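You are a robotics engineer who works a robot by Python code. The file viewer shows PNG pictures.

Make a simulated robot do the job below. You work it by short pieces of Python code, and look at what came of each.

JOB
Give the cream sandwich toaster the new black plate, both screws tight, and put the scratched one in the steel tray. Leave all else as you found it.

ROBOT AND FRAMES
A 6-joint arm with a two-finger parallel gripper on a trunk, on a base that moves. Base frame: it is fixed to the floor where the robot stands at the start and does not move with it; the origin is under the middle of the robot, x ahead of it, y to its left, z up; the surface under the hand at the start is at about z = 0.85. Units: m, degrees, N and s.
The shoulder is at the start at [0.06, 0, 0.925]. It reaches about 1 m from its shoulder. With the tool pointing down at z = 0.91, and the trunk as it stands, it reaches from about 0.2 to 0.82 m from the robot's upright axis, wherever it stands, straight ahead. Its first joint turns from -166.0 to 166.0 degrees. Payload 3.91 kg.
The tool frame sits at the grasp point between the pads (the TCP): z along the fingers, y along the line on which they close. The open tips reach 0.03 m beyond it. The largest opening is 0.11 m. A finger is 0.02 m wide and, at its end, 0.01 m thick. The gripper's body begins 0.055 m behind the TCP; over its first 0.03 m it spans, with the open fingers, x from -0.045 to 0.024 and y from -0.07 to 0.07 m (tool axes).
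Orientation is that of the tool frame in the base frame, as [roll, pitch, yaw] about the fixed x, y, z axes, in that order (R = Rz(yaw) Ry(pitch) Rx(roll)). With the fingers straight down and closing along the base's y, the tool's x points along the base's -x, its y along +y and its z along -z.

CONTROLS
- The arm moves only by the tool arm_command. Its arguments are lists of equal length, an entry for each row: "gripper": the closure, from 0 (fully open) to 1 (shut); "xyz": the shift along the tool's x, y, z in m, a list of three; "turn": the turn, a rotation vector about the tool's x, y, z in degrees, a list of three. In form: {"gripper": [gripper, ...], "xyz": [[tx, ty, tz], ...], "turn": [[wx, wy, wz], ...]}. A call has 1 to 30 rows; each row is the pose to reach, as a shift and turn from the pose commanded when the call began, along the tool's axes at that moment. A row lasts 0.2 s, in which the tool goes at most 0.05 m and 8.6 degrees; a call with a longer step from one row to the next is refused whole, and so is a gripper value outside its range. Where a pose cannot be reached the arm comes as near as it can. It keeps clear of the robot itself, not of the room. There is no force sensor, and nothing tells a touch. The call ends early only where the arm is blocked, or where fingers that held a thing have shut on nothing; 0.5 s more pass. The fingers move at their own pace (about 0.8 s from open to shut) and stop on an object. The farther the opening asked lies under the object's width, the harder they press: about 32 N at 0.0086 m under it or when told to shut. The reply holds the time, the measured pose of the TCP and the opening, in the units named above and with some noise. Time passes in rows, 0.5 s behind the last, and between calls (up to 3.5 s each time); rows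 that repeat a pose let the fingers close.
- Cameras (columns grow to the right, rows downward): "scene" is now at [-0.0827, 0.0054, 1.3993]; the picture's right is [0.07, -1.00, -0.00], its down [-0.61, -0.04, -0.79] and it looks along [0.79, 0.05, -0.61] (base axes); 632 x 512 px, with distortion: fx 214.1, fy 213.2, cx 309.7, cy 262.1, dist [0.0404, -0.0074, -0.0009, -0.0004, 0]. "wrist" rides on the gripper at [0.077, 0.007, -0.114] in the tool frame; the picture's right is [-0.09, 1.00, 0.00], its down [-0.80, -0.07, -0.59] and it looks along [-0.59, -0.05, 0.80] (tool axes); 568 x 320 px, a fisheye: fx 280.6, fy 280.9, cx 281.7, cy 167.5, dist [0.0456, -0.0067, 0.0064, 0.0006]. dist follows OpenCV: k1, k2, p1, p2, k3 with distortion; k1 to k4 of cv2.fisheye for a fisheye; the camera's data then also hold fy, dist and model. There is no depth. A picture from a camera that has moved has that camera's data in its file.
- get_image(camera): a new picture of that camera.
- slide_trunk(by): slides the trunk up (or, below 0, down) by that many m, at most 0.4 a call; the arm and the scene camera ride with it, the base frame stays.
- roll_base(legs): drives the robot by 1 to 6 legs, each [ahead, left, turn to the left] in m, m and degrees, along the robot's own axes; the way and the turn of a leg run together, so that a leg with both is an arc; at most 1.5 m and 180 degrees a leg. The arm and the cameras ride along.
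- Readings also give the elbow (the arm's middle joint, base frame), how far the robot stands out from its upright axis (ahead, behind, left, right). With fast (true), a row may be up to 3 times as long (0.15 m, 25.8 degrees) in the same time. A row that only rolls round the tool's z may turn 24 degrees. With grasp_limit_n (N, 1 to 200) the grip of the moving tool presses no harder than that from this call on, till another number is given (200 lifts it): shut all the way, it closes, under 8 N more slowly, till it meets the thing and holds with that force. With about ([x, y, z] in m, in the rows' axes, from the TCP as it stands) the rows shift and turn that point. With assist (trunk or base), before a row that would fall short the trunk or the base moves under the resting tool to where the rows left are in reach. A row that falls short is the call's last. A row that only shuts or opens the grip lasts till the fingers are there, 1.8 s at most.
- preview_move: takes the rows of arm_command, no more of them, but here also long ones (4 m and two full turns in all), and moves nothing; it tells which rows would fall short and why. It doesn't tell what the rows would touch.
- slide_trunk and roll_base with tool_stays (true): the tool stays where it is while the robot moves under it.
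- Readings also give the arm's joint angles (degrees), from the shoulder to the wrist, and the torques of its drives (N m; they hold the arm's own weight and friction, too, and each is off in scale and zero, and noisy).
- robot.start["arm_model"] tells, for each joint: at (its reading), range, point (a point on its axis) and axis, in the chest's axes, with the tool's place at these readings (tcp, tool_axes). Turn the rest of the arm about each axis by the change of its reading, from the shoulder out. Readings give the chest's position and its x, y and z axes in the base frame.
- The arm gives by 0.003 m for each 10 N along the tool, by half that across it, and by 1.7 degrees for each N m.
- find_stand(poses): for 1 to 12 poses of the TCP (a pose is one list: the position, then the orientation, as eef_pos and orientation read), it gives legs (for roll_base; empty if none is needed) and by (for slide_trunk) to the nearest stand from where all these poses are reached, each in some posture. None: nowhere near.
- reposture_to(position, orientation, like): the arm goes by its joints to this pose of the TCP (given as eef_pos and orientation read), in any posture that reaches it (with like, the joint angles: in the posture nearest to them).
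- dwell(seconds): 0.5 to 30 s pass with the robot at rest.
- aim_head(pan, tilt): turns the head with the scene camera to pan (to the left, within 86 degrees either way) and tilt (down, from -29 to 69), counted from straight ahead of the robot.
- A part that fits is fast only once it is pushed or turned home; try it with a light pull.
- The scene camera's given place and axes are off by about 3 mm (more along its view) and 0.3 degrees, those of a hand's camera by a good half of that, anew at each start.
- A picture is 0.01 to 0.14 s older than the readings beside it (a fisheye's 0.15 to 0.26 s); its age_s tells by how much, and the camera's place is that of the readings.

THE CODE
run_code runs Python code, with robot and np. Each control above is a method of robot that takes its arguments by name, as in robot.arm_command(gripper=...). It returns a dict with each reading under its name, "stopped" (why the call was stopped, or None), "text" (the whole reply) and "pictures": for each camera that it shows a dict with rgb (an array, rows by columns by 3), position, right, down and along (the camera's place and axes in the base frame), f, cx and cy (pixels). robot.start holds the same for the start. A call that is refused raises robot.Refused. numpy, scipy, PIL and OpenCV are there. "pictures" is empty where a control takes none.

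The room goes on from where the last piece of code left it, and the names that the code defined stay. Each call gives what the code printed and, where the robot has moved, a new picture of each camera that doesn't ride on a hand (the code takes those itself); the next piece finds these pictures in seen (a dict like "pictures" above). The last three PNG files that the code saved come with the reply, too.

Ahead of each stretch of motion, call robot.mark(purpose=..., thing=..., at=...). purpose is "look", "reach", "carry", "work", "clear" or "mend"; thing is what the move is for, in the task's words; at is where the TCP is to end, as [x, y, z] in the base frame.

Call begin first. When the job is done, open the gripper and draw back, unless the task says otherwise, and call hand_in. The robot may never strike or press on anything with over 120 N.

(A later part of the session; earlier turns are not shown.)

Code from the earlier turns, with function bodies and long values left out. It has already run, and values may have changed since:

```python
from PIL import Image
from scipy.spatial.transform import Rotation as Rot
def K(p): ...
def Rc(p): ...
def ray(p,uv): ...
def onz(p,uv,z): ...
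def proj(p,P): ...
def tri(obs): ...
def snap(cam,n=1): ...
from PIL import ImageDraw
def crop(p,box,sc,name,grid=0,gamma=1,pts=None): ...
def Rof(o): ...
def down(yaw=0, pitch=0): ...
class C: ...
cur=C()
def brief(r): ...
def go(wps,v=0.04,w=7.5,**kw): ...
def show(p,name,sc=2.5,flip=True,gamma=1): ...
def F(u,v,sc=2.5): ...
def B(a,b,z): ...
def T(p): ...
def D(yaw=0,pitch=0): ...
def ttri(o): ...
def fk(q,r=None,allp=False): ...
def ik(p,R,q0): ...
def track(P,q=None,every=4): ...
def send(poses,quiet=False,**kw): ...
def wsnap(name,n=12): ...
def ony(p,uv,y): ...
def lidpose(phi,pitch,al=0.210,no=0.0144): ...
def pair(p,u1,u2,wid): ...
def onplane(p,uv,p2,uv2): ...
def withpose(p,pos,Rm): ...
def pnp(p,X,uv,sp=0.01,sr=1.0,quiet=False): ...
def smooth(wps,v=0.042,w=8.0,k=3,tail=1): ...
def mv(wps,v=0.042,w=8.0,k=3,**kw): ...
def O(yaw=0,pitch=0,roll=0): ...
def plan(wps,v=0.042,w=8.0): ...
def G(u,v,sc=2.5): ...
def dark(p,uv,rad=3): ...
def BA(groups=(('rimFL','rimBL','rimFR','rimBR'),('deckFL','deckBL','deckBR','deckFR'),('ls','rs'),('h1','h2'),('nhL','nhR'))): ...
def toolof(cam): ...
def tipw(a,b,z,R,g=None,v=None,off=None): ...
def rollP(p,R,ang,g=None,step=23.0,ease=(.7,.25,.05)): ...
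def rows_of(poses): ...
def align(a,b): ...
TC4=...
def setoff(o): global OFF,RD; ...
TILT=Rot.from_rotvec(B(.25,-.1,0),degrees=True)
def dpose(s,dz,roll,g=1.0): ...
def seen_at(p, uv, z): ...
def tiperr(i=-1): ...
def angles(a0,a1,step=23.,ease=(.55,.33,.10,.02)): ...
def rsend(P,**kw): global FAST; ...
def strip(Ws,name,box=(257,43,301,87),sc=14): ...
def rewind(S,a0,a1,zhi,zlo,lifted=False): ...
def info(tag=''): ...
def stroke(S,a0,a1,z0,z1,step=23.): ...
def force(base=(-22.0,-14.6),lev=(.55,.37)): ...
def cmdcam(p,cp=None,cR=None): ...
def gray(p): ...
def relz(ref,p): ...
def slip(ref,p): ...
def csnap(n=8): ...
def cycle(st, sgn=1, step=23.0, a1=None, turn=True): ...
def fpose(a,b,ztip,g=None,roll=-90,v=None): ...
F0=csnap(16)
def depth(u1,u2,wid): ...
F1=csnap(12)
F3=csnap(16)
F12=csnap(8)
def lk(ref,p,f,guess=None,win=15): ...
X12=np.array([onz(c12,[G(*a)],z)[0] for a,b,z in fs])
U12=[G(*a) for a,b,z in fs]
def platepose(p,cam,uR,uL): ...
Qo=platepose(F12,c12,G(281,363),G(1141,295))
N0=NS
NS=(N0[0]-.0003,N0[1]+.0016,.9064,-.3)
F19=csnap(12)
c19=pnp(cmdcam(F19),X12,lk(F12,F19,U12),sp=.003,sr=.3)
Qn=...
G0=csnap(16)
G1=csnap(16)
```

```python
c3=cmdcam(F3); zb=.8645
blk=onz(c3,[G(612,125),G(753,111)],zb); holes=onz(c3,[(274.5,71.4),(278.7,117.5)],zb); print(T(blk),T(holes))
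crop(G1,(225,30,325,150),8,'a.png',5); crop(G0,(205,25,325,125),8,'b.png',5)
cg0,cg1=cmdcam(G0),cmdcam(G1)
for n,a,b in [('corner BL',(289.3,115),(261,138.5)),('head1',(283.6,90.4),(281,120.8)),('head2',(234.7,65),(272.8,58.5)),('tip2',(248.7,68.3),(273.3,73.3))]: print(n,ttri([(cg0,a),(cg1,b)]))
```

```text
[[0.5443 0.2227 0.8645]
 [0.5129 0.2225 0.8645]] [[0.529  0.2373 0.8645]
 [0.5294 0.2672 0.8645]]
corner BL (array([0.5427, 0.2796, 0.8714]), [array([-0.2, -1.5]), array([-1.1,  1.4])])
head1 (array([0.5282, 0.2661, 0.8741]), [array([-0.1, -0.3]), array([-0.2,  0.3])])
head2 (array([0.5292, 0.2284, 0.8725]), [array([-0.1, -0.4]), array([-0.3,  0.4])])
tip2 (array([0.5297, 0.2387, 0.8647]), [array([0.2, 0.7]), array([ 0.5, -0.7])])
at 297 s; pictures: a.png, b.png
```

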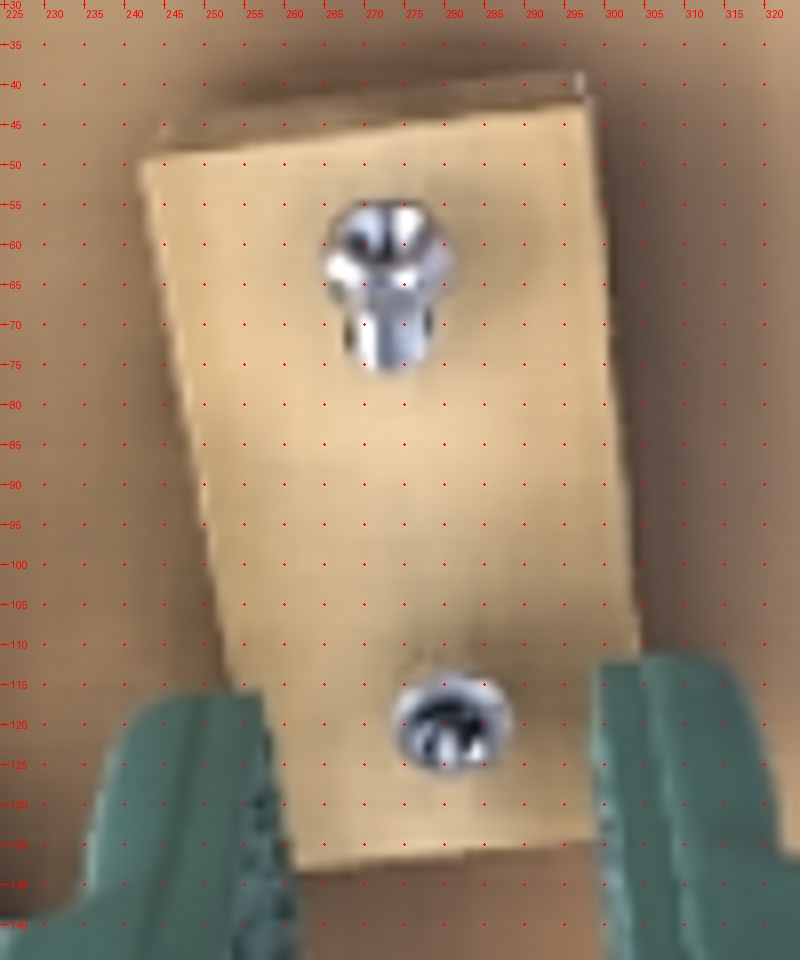

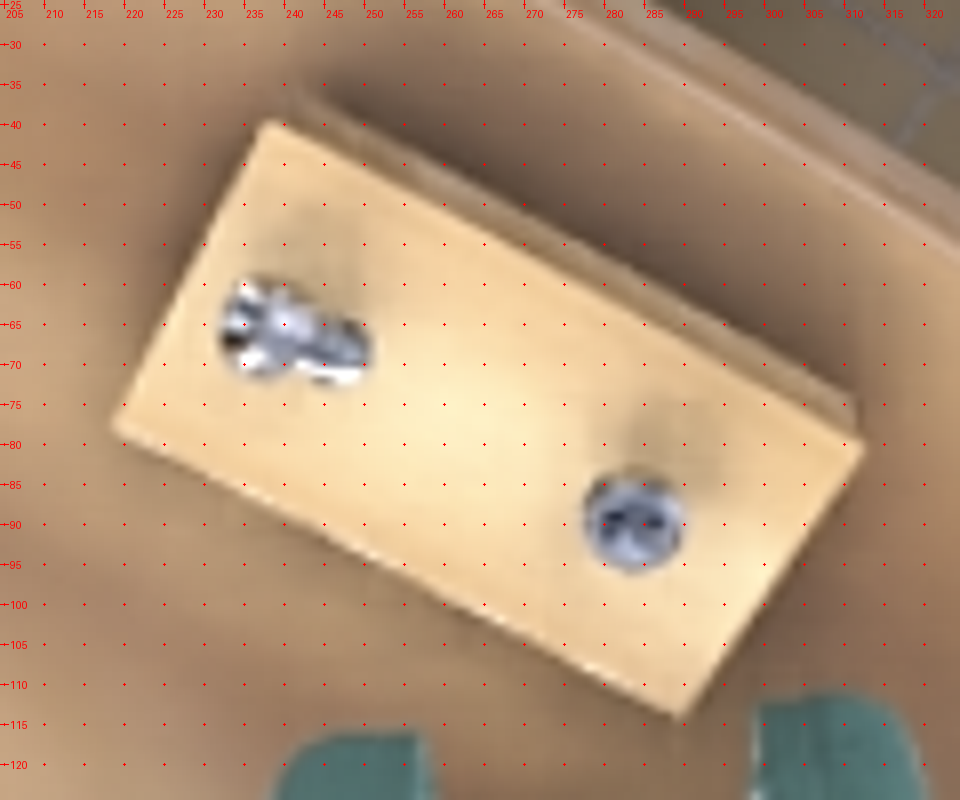

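```python
bc=np.array([.5288,.2523,zb]); hw,hl=.0157,.0299
Cn=np.array([B(bc[0]+hw,bc[1]-hl,zb),B(bc[0]-hw,bc[1]-hl,zb),B(bc[0]+hw,bc[1]+hl,zb),B(bc[0]-hw,bc[1]+hl,zb)])
k0=pnp(cg0,Cn,[(218,77.8),(237.5,38.8),(289.7,114.7),(313,80.2)],sp=.002,sr=.3)
k1=pnp(cg1,Cn[:3],[(241.6,49.5),(298.2,42.5),(261.2,138.5)],sp=.002,sr=.3)
k3=pnp(c3,np.r_[Cn[:2],[B(bc[0],bc[1]-.015,zb),B(bc[0],bc[1]+.015,zb)]],[G(612,125),G(753,111),(274.5,71.4),(278.7,117.5)],sp=.002,sr=.3)
E={}
for n,a,b in [('head1',(283.6,90.4),(281,120.8)),('head2',(234.7,65),(272.8,58.5)),('tip2',(248.7,68.3),(273.3,73.3)),('rim2',(237,65.5),(273,61.8)),('rim1',(283.6,89.4),(281,119.5))]:
    E[n]=ttri([(k0,a),(k1,b)]); print(n,(E[n][0]-bc)*1e3,E[n][1])
def screwrings(top,ax):
    ax=ax/np.linalg.norm(ax); e1=np.cross(ax,[1,0,0.01]); e1/=np.linalg.norm(e1); e2=np.cross(ax,e1); t=np.linspace(0,2*np.pi,33)[:,None]
    return [top+ax*h+r*(np.cos(t)*e1+np.sin(t)*e2) for h,r in ((0,.0029),(.0015,.004),(.0031,.004),(.007,.002),(.0111,.002))]
def overlay(p,cam,rings,box,sc,name,gamma=1):
    crop(p,box,sc,name,gamma=gamma); im=Image.open(name); d=ImageDraw.Draw(im)
    for r_ in rings: d.line([tuple((u-np.array(box[:2])+.5)*sc) for u in proj(cam,r_)],fill='red')
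    im.save(name)
t2=B(*E['head2'][0]); a2=B(0.02,np.sin(np.radians(52)),-np.cos(np.radians(52)))
t1=B(*E['head1'][0]); a1=B(bc[0],bc[1]+.015,zb-.001)-t1; print(T(a1)*1e3)
rg=screwrings(t2,a2)+screwrings(t1,a1)
overlay(G1,k1,rg,(250,48,300,133),12,'a.png'); overlay(G0,k0,rg,(225,52,297,102),15,'b.png')
```

```text
dpos mm [-0.4  0.5 -2.1] drot [ 0.07  0.12 -0.3 ] res [0.5 0.2 0.2 0.5]
dpos mm [-2.2 -0.1  0.1] drot [ 0.07  0.09 -1.81] res [1.1 0.1 1.8]
dpos mm [ 0.1 -0.3  0.5] drot [-0.    0.    0.22] res [0.5 0.4 0.3 0.7]
head1 [-0.7896 14.5775  7.2076] [array([0.1, 0.3]), array([ 0.3, -0.3])]
head2 [ -0.5675 -23.5672   6.1603] [array([-0.2, -0.5]), array([-0.4,  0.5])]
tip2 [  0.2058 -13.12    -1.8801] [array([0.2, 0.8]), array([ 0.6, -0.7])]
rim2 [ -0.6203 -21.8055   5.7489] [array([-0. , -0.1]), array([-0. ,  0.1])]
rim1 [-0.808  14.5969  5.3914] [array([0.1, 0.4]), array([ 0.3, -0.4])]
[ 0.7896  0.4225 -8.2076]
at 297 s; pictures: a.png, b.png
```

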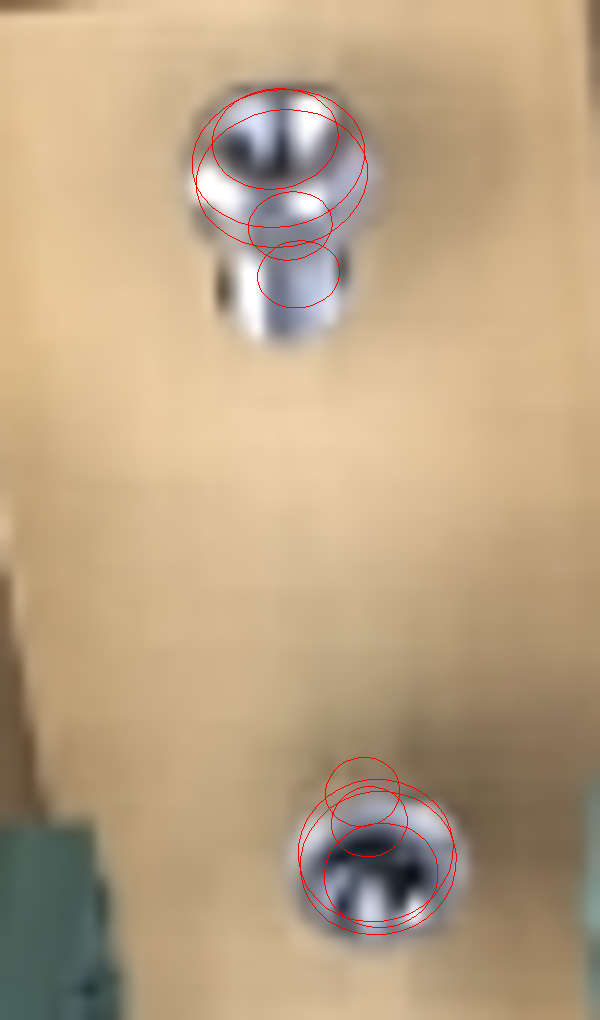

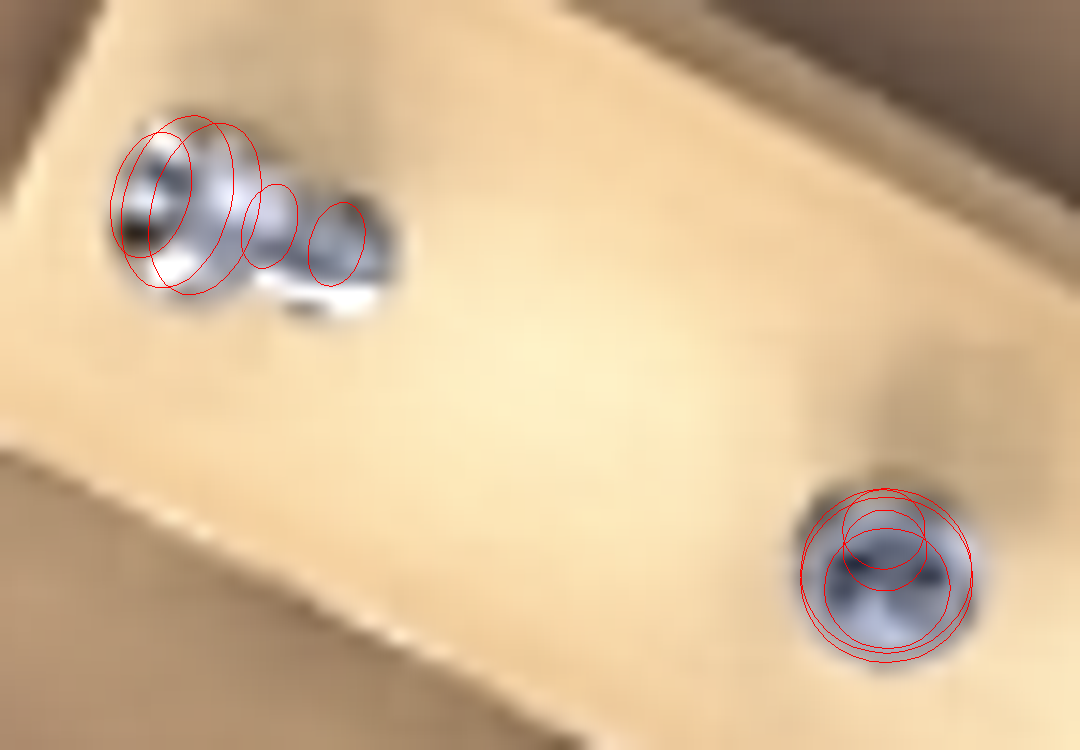

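```python
send([fpose(.5285,.2670,.8672+z,g) for z,g in ((.009,.82),(.003,.84),(.0004,.85),(0,.85),(0,1.0))],grasp_limit_n=28)
G2=csnap(8)
robot.mark(purpose='carry',thing='first screw to the left ear',at=fpose(.6515,.5238,.909)[0].tolist())
mv([fpose(.5285,.267,.878,v=.006),fpose(.533,.275,.935,v=.03),fpose(.56,.33,.95),fpose(.642,.505,.947),fpose(.6515,.5236,.932,v=.02),fpose(.6515,.5236,.916,v=.008)])
G3=csnap(24); strip([G2,G3],'a.png',(245,90,315,160),9); show(G3,'c.png',flip=False,gamma=.55)
crop(G3,(258,102,302,146),22,'b.png',5,gamma=.55)
```

```text
t 298.2 cmd [0.5284 0.2669 0.8972] err mm [0.6 1.4 0.5] deg [-0.25  0.1  -0.2 ] gap 0.0082 
  q [-25.6, 17.5, 0.0, 107.5, 0.0, 54.9, -77.7] tau [-1.45, -11.27, 0.56, -10.92, -1.31, -0.11, -0.02] chest [0.0493, 0.292, 0.9247]
t 302.3 cmd [0.6514 0.5235 0.946 ] err mm [-0.5  1.1  0.1] deg [-0.15 -0.    0.1 ] gap 0.0081 
  q [-49.4, 35.6, 0.0, 71.2, 0.0, 73.0, -54.2] tau [-0.8, -22.36, 0.71, -13.41, -1.41, 0.07, -0.06] chest [0.0484, 0.2928, 0.9248]
at 302 s; pictures: scene, a.png, c.png, b.png
```

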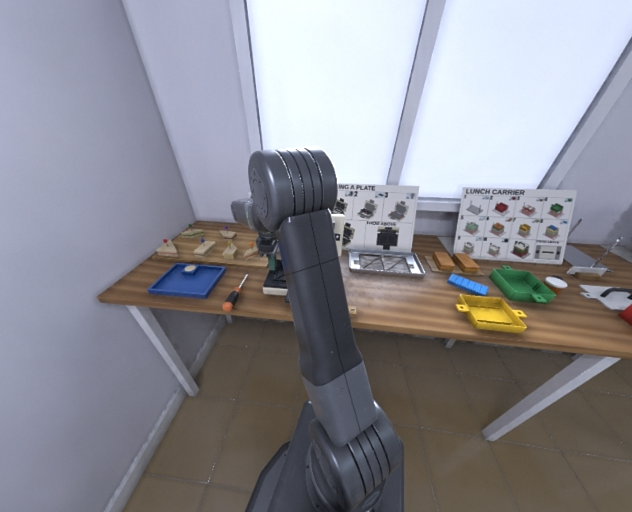

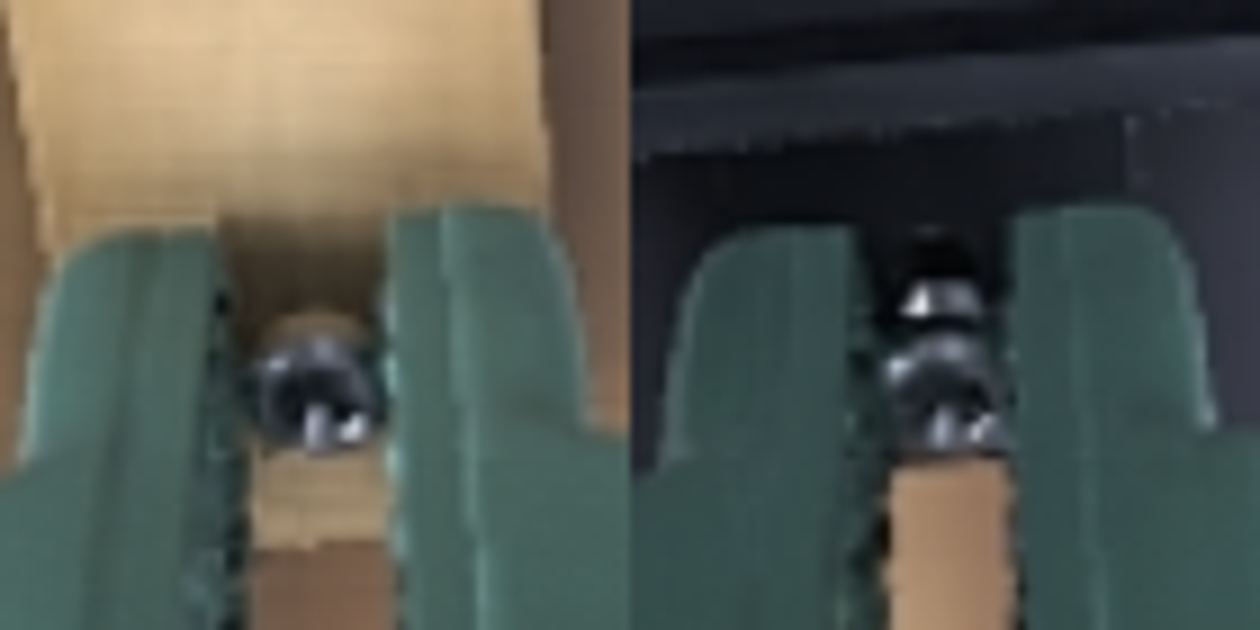

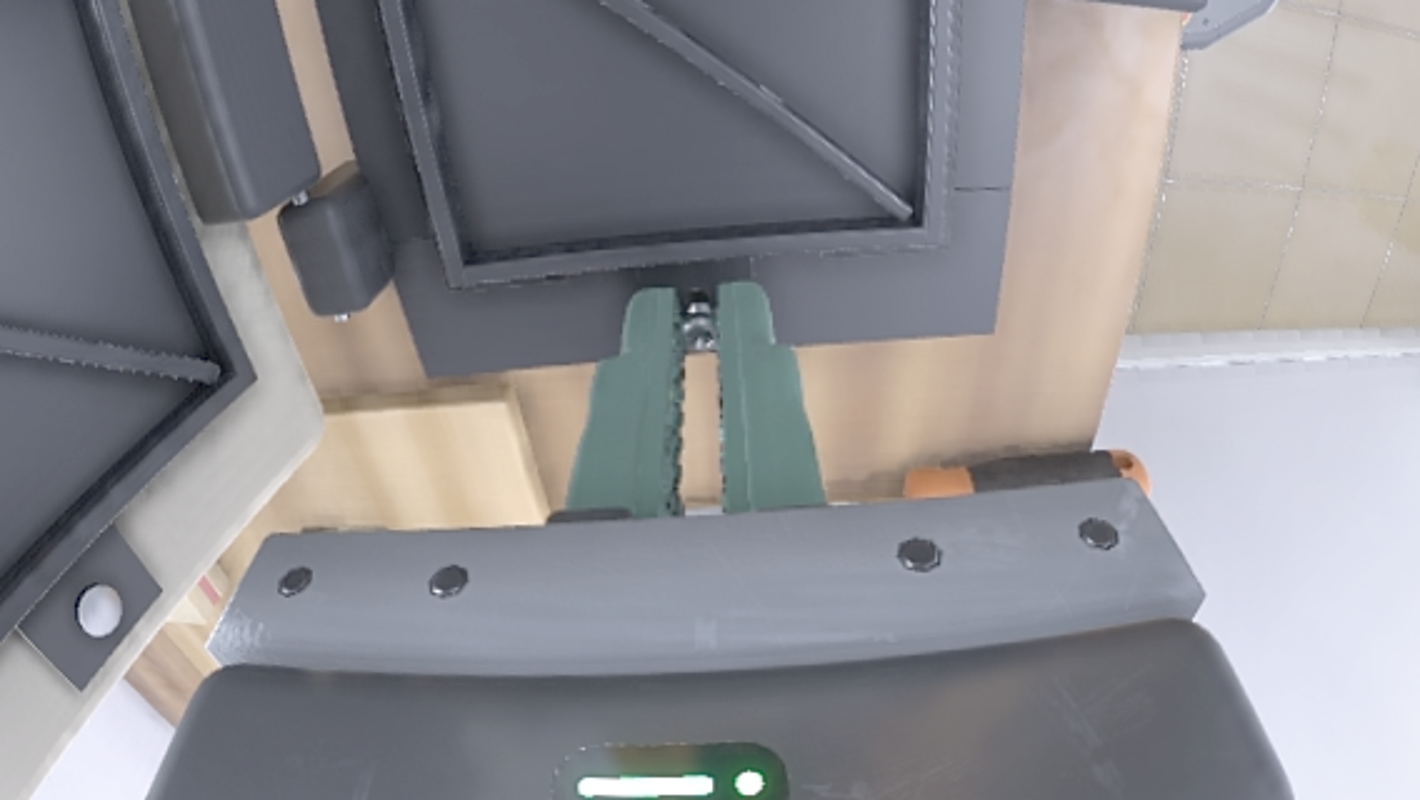

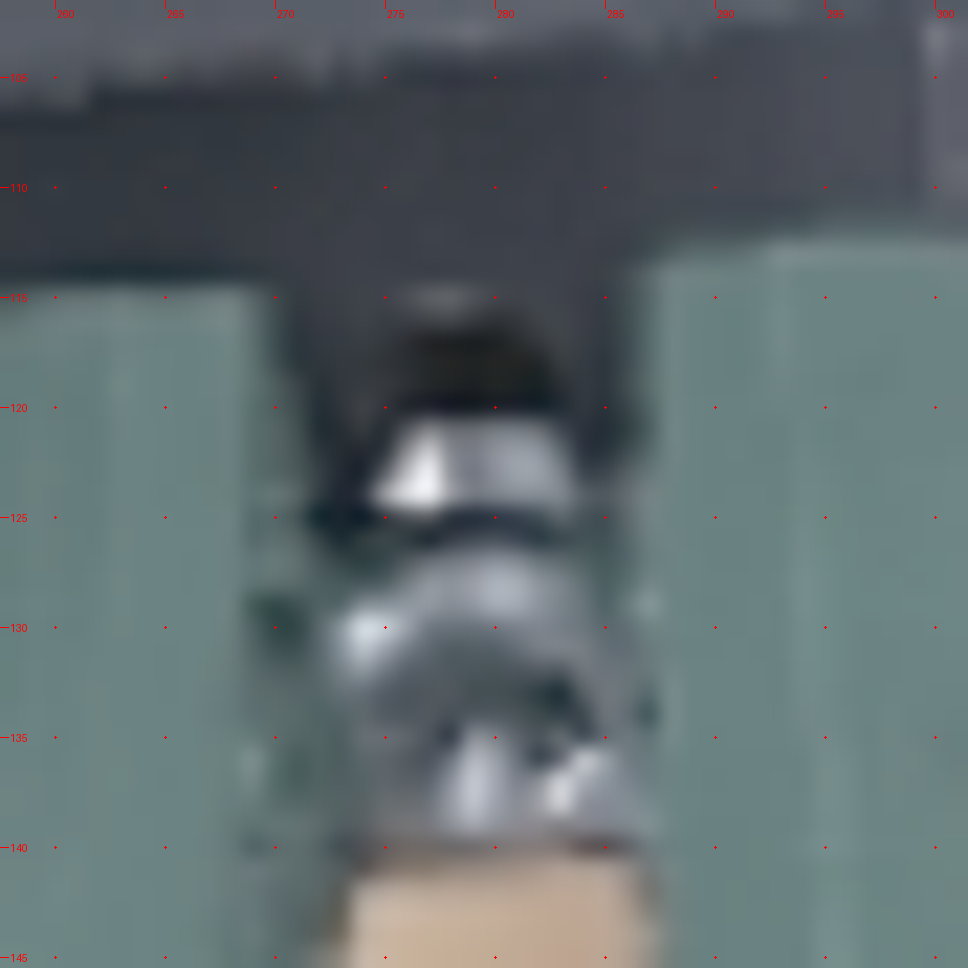

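```python
dk=depth(G(426,378),G(994,333),.1555); print(dk); ze=dk[0][2]-.004
ho=onz(TC4,[(278.6,119.4)],ze)[0]; ti=onz(TC4,[(279.0,124.0)],.0365)[0]; print(ho,ti)
def relf(ref,p,pts,tip,quiet=True):
    cam=cmdcam(ref); U=[G(*a) for a,z in pts]; X=np.array([onz(cam,[u],z)[0] for u,(a,z) in zip(U,pts)])
    c=pnp(cam,X,lk(ref,p,U,proj(cmdcam(p),X),17),sp=.02,sr=.25,quiet=quiet); Rt=Rc(c)@Rc(TC4).T
    return T(c['position']+Rt@(tip-TC4['position'])-ref['cp']-ref['cR'].apply(tip))*1e3
PL=[((426,378),.9015),((994,333),.9015),((341,317),.917),((300,198),.917),((447,288),.913),((908,213),.909),((1006,188),.9015),((325,403),.862),((513,389),.862),((257,378),.94),((748,262),.9055)]
need=T(cur.R.apply(ho-ti))*1e3; print('need',need)
base=np.array([.6515,.5236,.916]); tg=base+need/1e3
send([fpose(tg[0],tg[1],tg[2]+z) for z in (.0025,.0012,.0008,.0008)],quiet=True)
G4=csnap(24); got=relf(G3,G4,PL,ti,False); print('left to go',need-got)
crop(G4,(258,102,302,146),22,'b.png',5,gamma=.55)
```

```text
(array([-0.0164, -0.0006,  0.043 ]), np.float64(0.22))
[ 0.0013 -0.0007  0.039 ] [-0.0005 -0.0007  0.0365]
need [ 0.0931 -1.8333 -2.4953]
dpos mm [-0.1 -2.4 -0.6] drot [ 0.02 -0.03 -0.04] res [0.7 0.  0.7 0.2 0.1 0.4 0.1 0.  0.5 0.2 3.4]
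left to go [ 0.0882  0.4899 -1.9769]
at 303 s; pictures: scene, b.png
```

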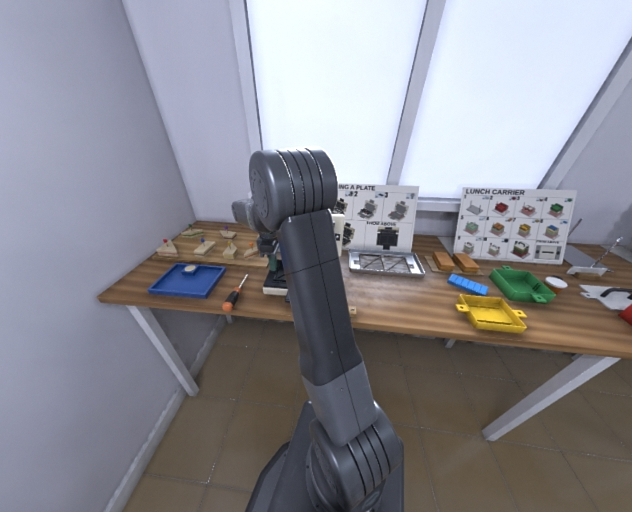

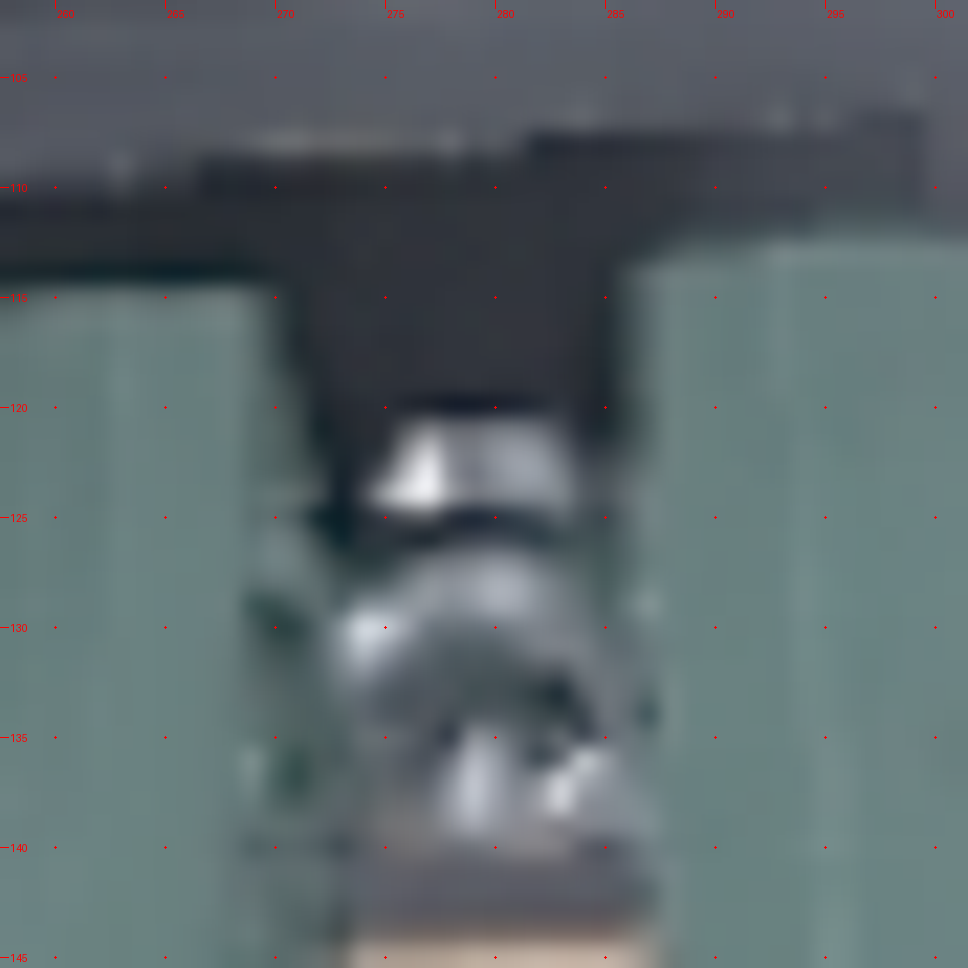

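```python
print(cur.r['joint torques'],cur.r['eef_pos'])
tg2=tg+np.array([.0001,.0004,0])
send([fpose(tg2[0],tg2[1],tg2[2]+z) for z in (.0002,-.001,-.0022,-.0027,-.0027)])
G5=csnap(16); got=relf(G3,G5,PL,ti,False); print('left to go',need-got)
crop(G5,(258,102,302,156),18,'b.png',5,gamma=.55)
```

```text
[-1.13, -22.43, 0.82, -12.94, -1.48, -0.09, 0.02] [0.5081, 0.6622, 0.9427]
t 304.6 cmd [0.6516 0.522  0.9408] err mm [0.2 0.9 0.7] deg [-0.25  0.1   0.1 ] gap 0.0081 
  q [-49.3, 36.0, 0.0, 71.4, 0.0, 72.5, -54.3] tau [-1.53, -22.48, 1.01, -13.28, -1.47, 0.04, -0.04] chest [0.0484, 0.2929, 0.9248]
dpos mm [ 0.7 -0.5 -5.1] drot [ 0.    0.06 -0.04] res [0.9 0.2 1.8 0.2 1.5 0.4 0.1 0.6 0.9 0.5 3.5]
left to go [-0.4863 -1.3313  2.5809]
at 305 s; pictures: scene, b.png
```

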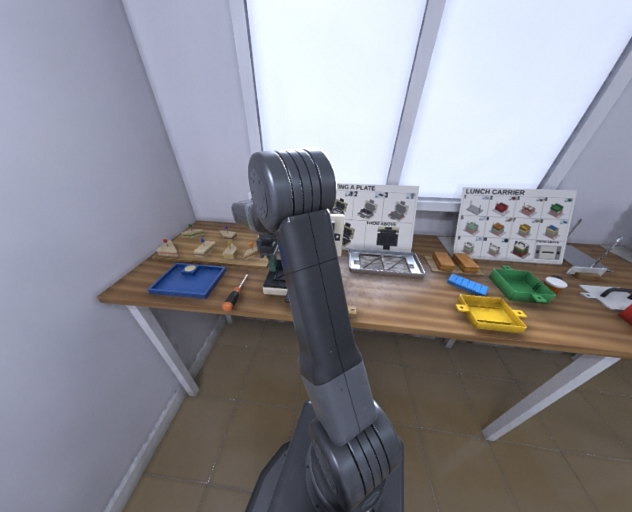

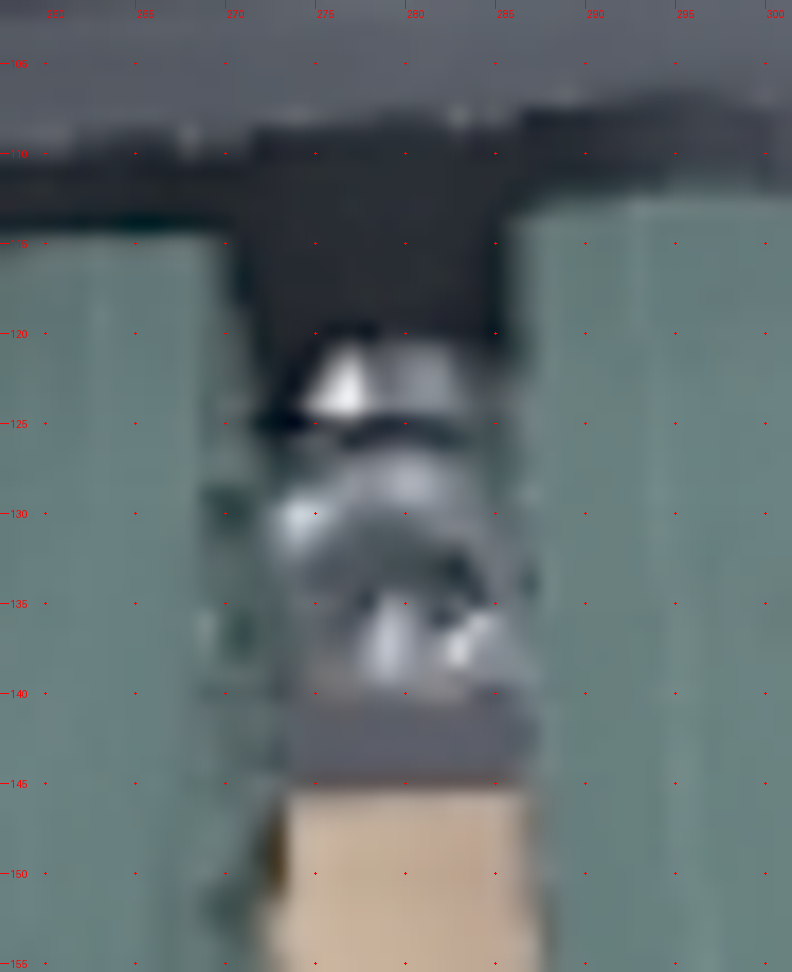

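```python
send([fpose(tg2[0],tg2[1],z) for z in (.9098,.9086,.9078,.9075,.9075)])
G6=csnap(16); got=relf(G3,G6,PL,ti,False); print('left to go',need-got)
print('vs pick-out pose',relf(G3,F1,PL,ti)-got)
strip([F1,G6],'b.png',(258,102,302,156),14)
```

```text
t 306.0 cmd [0.6516 0.522  0.9375] err mm [ 0.4  0.4 -0.1] deg [ 0.05 -0.2   0.1 ] gap 0.0081 
  q [-49.3, 36.0, 0.0, 71.9, 0.2, 71.6, -54.4] tau [-0.7, -22.7, 0.33, -12.75, -1.45, 0.06, -0.1] chest [0.0484, 0.2929, 0.9248]
dpos mm [ 1.4 -0.7 -8.1] drot [0.22 0.2  0.18] res [1.9 0.2 0.2 0.3 1.2 0.1 3.6 1.4 1.2 0.3 2.2]
left to go [-0.5917 -1.7011  5.3299]
vs pick-out pose [-0.4672  0.5253 -0.0364]
at 306 s; pictures: scene, b.png
```

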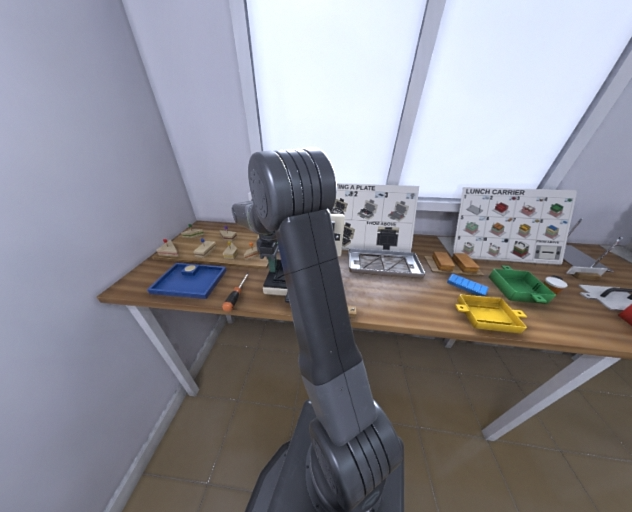

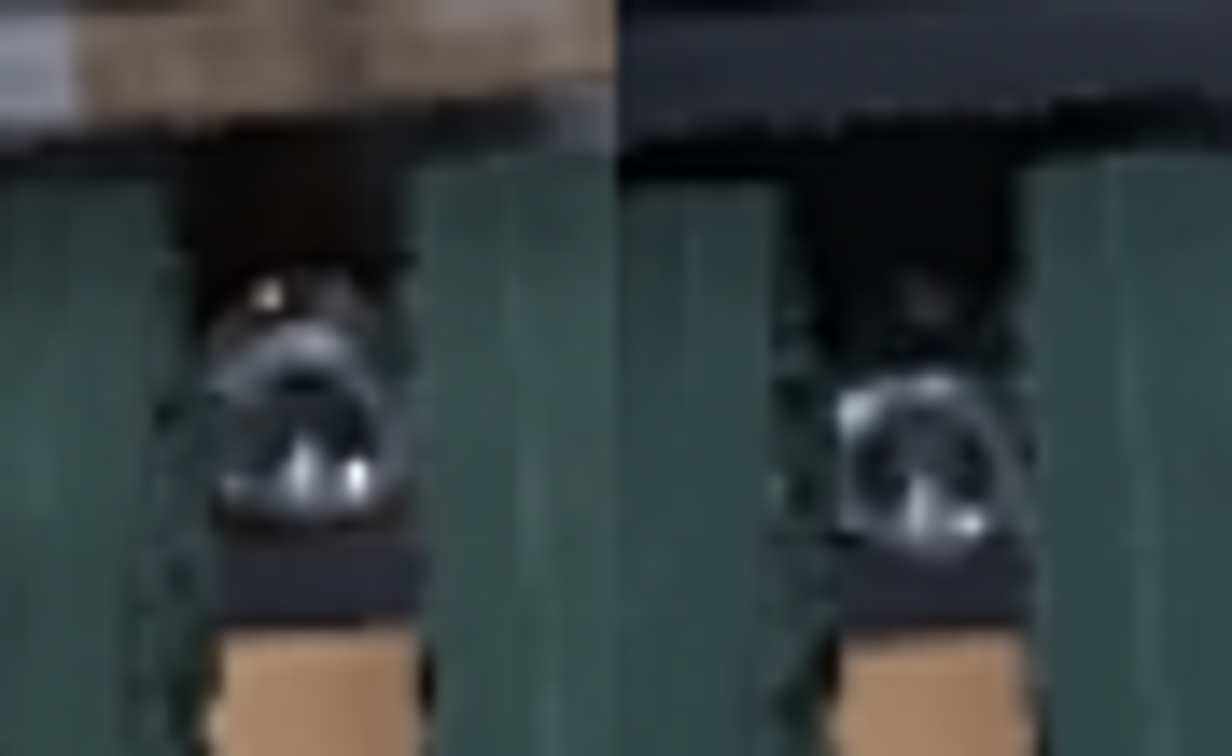

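```python
G6=csnap(40)
def stripg(Ws,name,box,sc,gamma=.45):
    crop(np.hstack([W['rgb'][box[1]:box[3],box[0]:box[2]] for W in Ws]),(0,0,(box[2]-box[0])*len(Ws),box[3]-box[1]),sc,name,gamma=gamma,grid=5)
stripg([F1,G5,G6],'b.png',(265,105,295,150),15,.4)
```

```text
at 306 s; pictures: b.png
```

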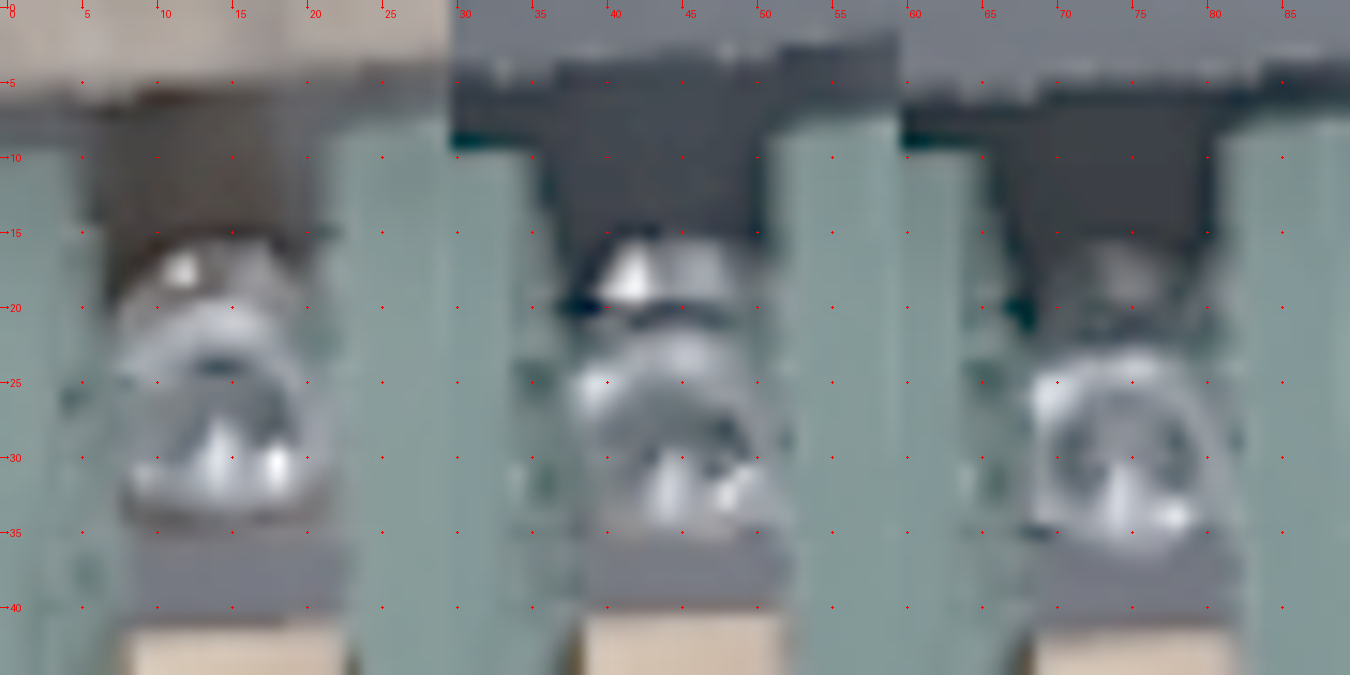

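```python
tg3=tg2+np.array([-.0002,-.0004,0])
send([fpose(tg3[0],tg3[1],z) for z in (.9075,.9068,.9062,.906,.906)])
G7=csnap(24); print('vs pick-out',relf(G6,G7,PL,ti,False))
stripg([F1,G6,G7],'b.png',(265,105,295,150),15,.4)
```

```text
t 307.1 cmd [0.6514 0.5216 0.936 ] err mm [-0.   1.2  1.6] deg [0.15 0.   0.1 ] gap 0.0081 
  q [-49.3, 36.1, 0.0, 72.0, 0.3, 71.5, -54.5] tau [-0.78, -22.2, 0.68, -12.36, -2.09, 0.11, 0.01] chest [0.0483, 0.293, 0.9248]
dpos mm [-0.  -0.1 -1.3] drot [-0.02  0.09 -0.12] res [0.4 0.1 0.5 0.3 0.4 0.5 0.2 0.3 0.4 0.2 0.8]
vs pick-out [-0.1183 -0.2113 -1.3822]
at 307 s; pictures: scene, b.png
```

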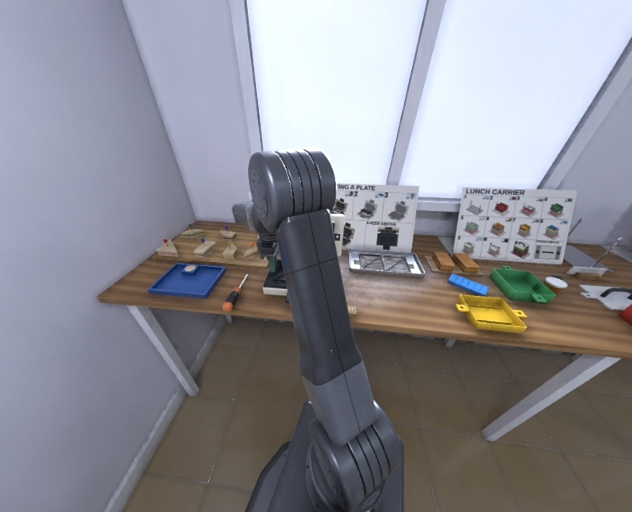

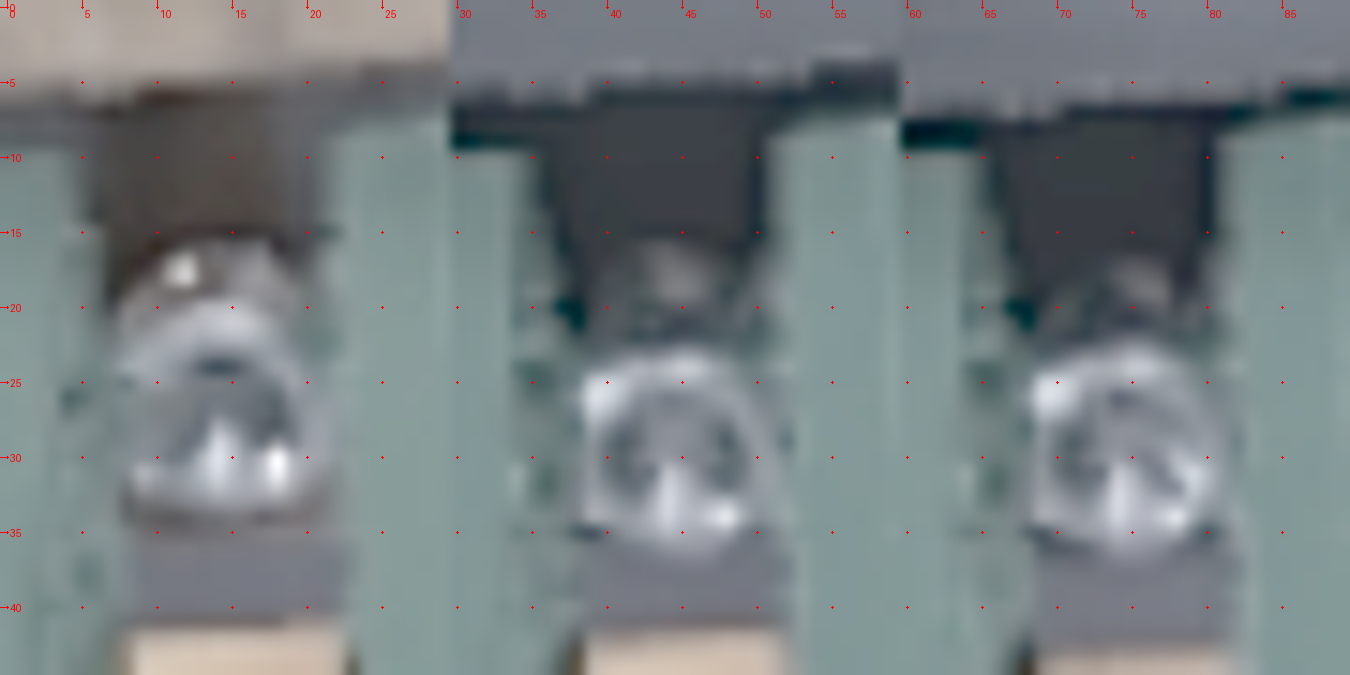

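```python
robot.mark(purpose='clear',thing='first screw',at=fpose(tg3[0],tg3[1],.93)[0].tolist())
send([fpose(tg3[0],tg3[1],.906,.84)]+[fpose(tg3[0],tg3[1],z,.82) for z in (.910,.916,.920,.921,.921)])
G8=csnap(24); d=relf(G3,G8,PL,ti)-relf(G3,F0,PL,ti); print(d)
stripg([F0,G8],'b.png',(260,98,300,143),16,.5)
```

```text
t 309.3 cmd [0.6514 0.5216 0.951 ] err mm [ 0.   1.4 -0.8] deg [-0.35  0.2   0.2 ] gap 0.0211 
  q [-49.4, 35.4, 0.0, 70.7, 0.0, 73.8, -54.2] tau [-1.1, -22.43, 0.69, -12.88, -1.44, 0.02, -0.07] chest [0.0484, 0.2928, 0.9248]
[-0.1718  0.1043 -1.3723]
at 309 s; pictures: scene, b.png
```

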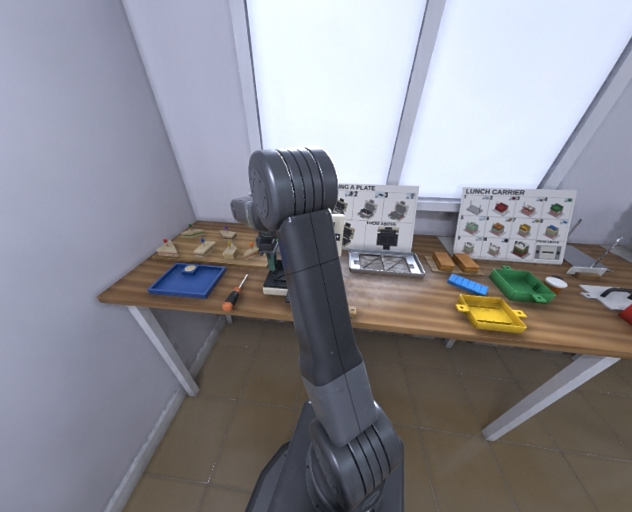

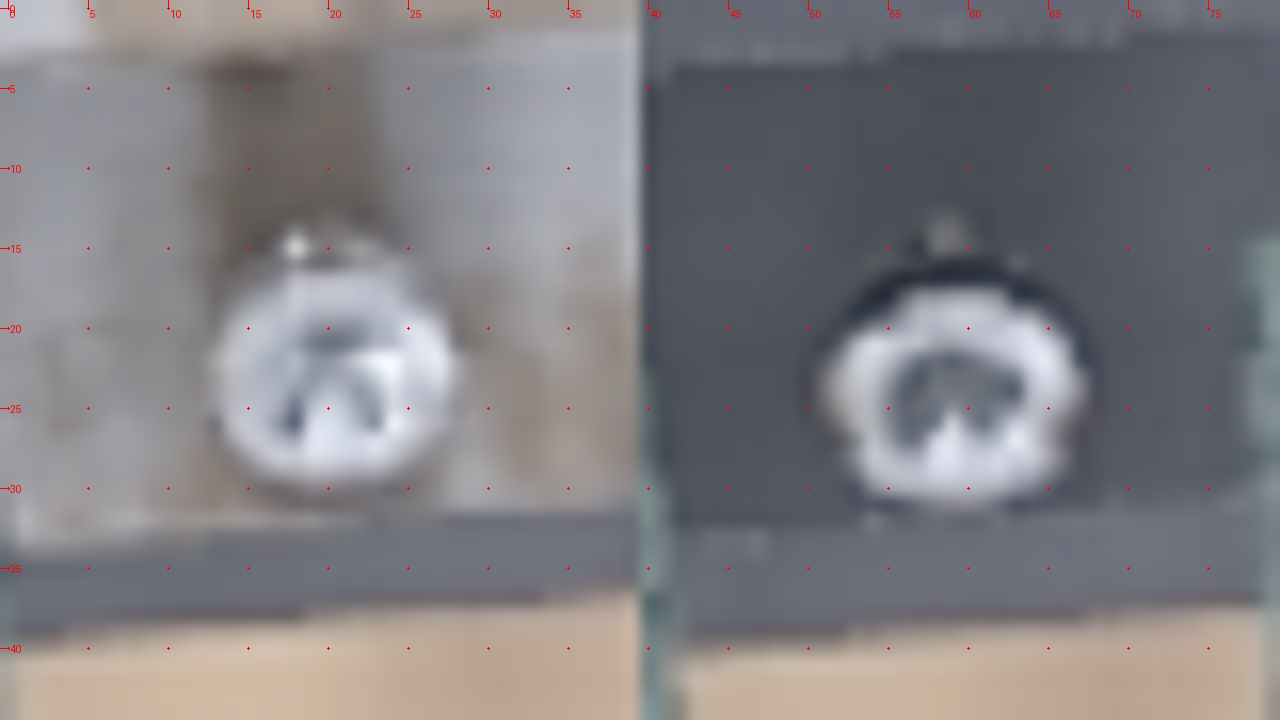

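```python
def screwrings(top,ax):
    ax=ax/np.linalg.norm(ax); e1=np.cross(ax,[1,0,0.01]); e1/=np.linalg.norm(e1); e2=np.cross(ax,e1); t=np.linspace(0,2*np.pi,33)[:,None]
    return [top+ax*h+r*(np.cos(t)*e1+np.sin(t)*e2) for h,r in ((0,.003),(.0018,.0044),(.0036,.0044),(.008,.0025),(.0116,.0025))]
top2=bc+np.array([-.0006,-.0233,.0058]); th=58
rg=screwrings(B(*top2),B(0.02,np.sin(np.radians(th)),-np.cos(np.radians(th))))
overlay(G1,k1,rg,(255,48,291,84),15,'a.png'); overlay(G0,k0,rg,(224,48,260,84),15,'b.png')
Image.fromarray(np.hstack([np.array(Image.open('a.png')),np.array(Image.open('b.png'))])).save('a.png')
def lean(t,roll=-90): return Rot.from_rotvec(B(t,0,0),degrees=True)*TILT*O(0,0,roll)
RT=lean(53); print(T(RT.apply([0,0,1])),T(RT.apply([1,0,0])))
INH=np.array([.0062,-.0003,.0255])
pg=B(*top2)-RT.apply(INH); pre=pg-RT.apply([0,0,.014])+B(0,0,.002)
print('corner',T(pg+RT.apply([.01,0,.03]))-bc,'cam',T(pg+RT.apply(TC4['position'])))
wps=[fpose(.648,.515,.945,.82,v=.02),(B(.56,.30,.975),lean(25),.82),(pre-RT.apply([0,0,.02])+B(0,0,.035),lean(48),.82),(pre,RT,.82,.014)]
P=smooth(wps); track(P,every=5); t=robot.preview_move(**rows_of(P))['text']; print(t)
if 'every row' in t:
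    robot.mark(purpose='reach',thing='second screw (leaning in the block)',at=pg.tolist())
    send(P+[P[-1]]); G9=csnap(24); show(G9,'b.png',flip=False); crop(G9,(240,80,320,150),13,'c.png',5)
```

```text
[ 0.0017  0.8013 -0.5983] [ 0.     -0.5983 -0.8013]
corner [-0.0009 -0.022   0.0001] cam [0.5197 0.0751 0.8954]
0 [0.65  0.519 0.959] [-49.  35.   0.  71.   0.  75. -55.] 0.0
5 [0.589 0.371 0.975] [-29.  19.   0.  89.  18.  68. -80.] 0.0
10 [0.531 0.199 0.947] [  10.   25.    0.   93.   42.   86. -125.] 0.0
15 [0.528 0.201 0.901] [  13.   32.    0.   95.   46.   86. -134.] 0.0
16 [0.528 0.201 0.901] [  13.   32.    0.   95.   46.   86. -134.] 0.0
every row is in reach
t 313.6 cmd [0.5278 0.2011 0.9009] err mm [0.8 1.6 0.4] deg [-0.35 -0.12  0.04] gap 0.0211 
  q [12.0, 31.5, 0.0, 95.2, 46.3, 85.1, -133.6] tau [-1.51, -17.67, 0.3, -8.35, -0.03, 0.53, 0.0] chest [0.0497, 0.2922, 0.9244]
at 314 s; pictures: scene, a.png, b.png, c.png
```

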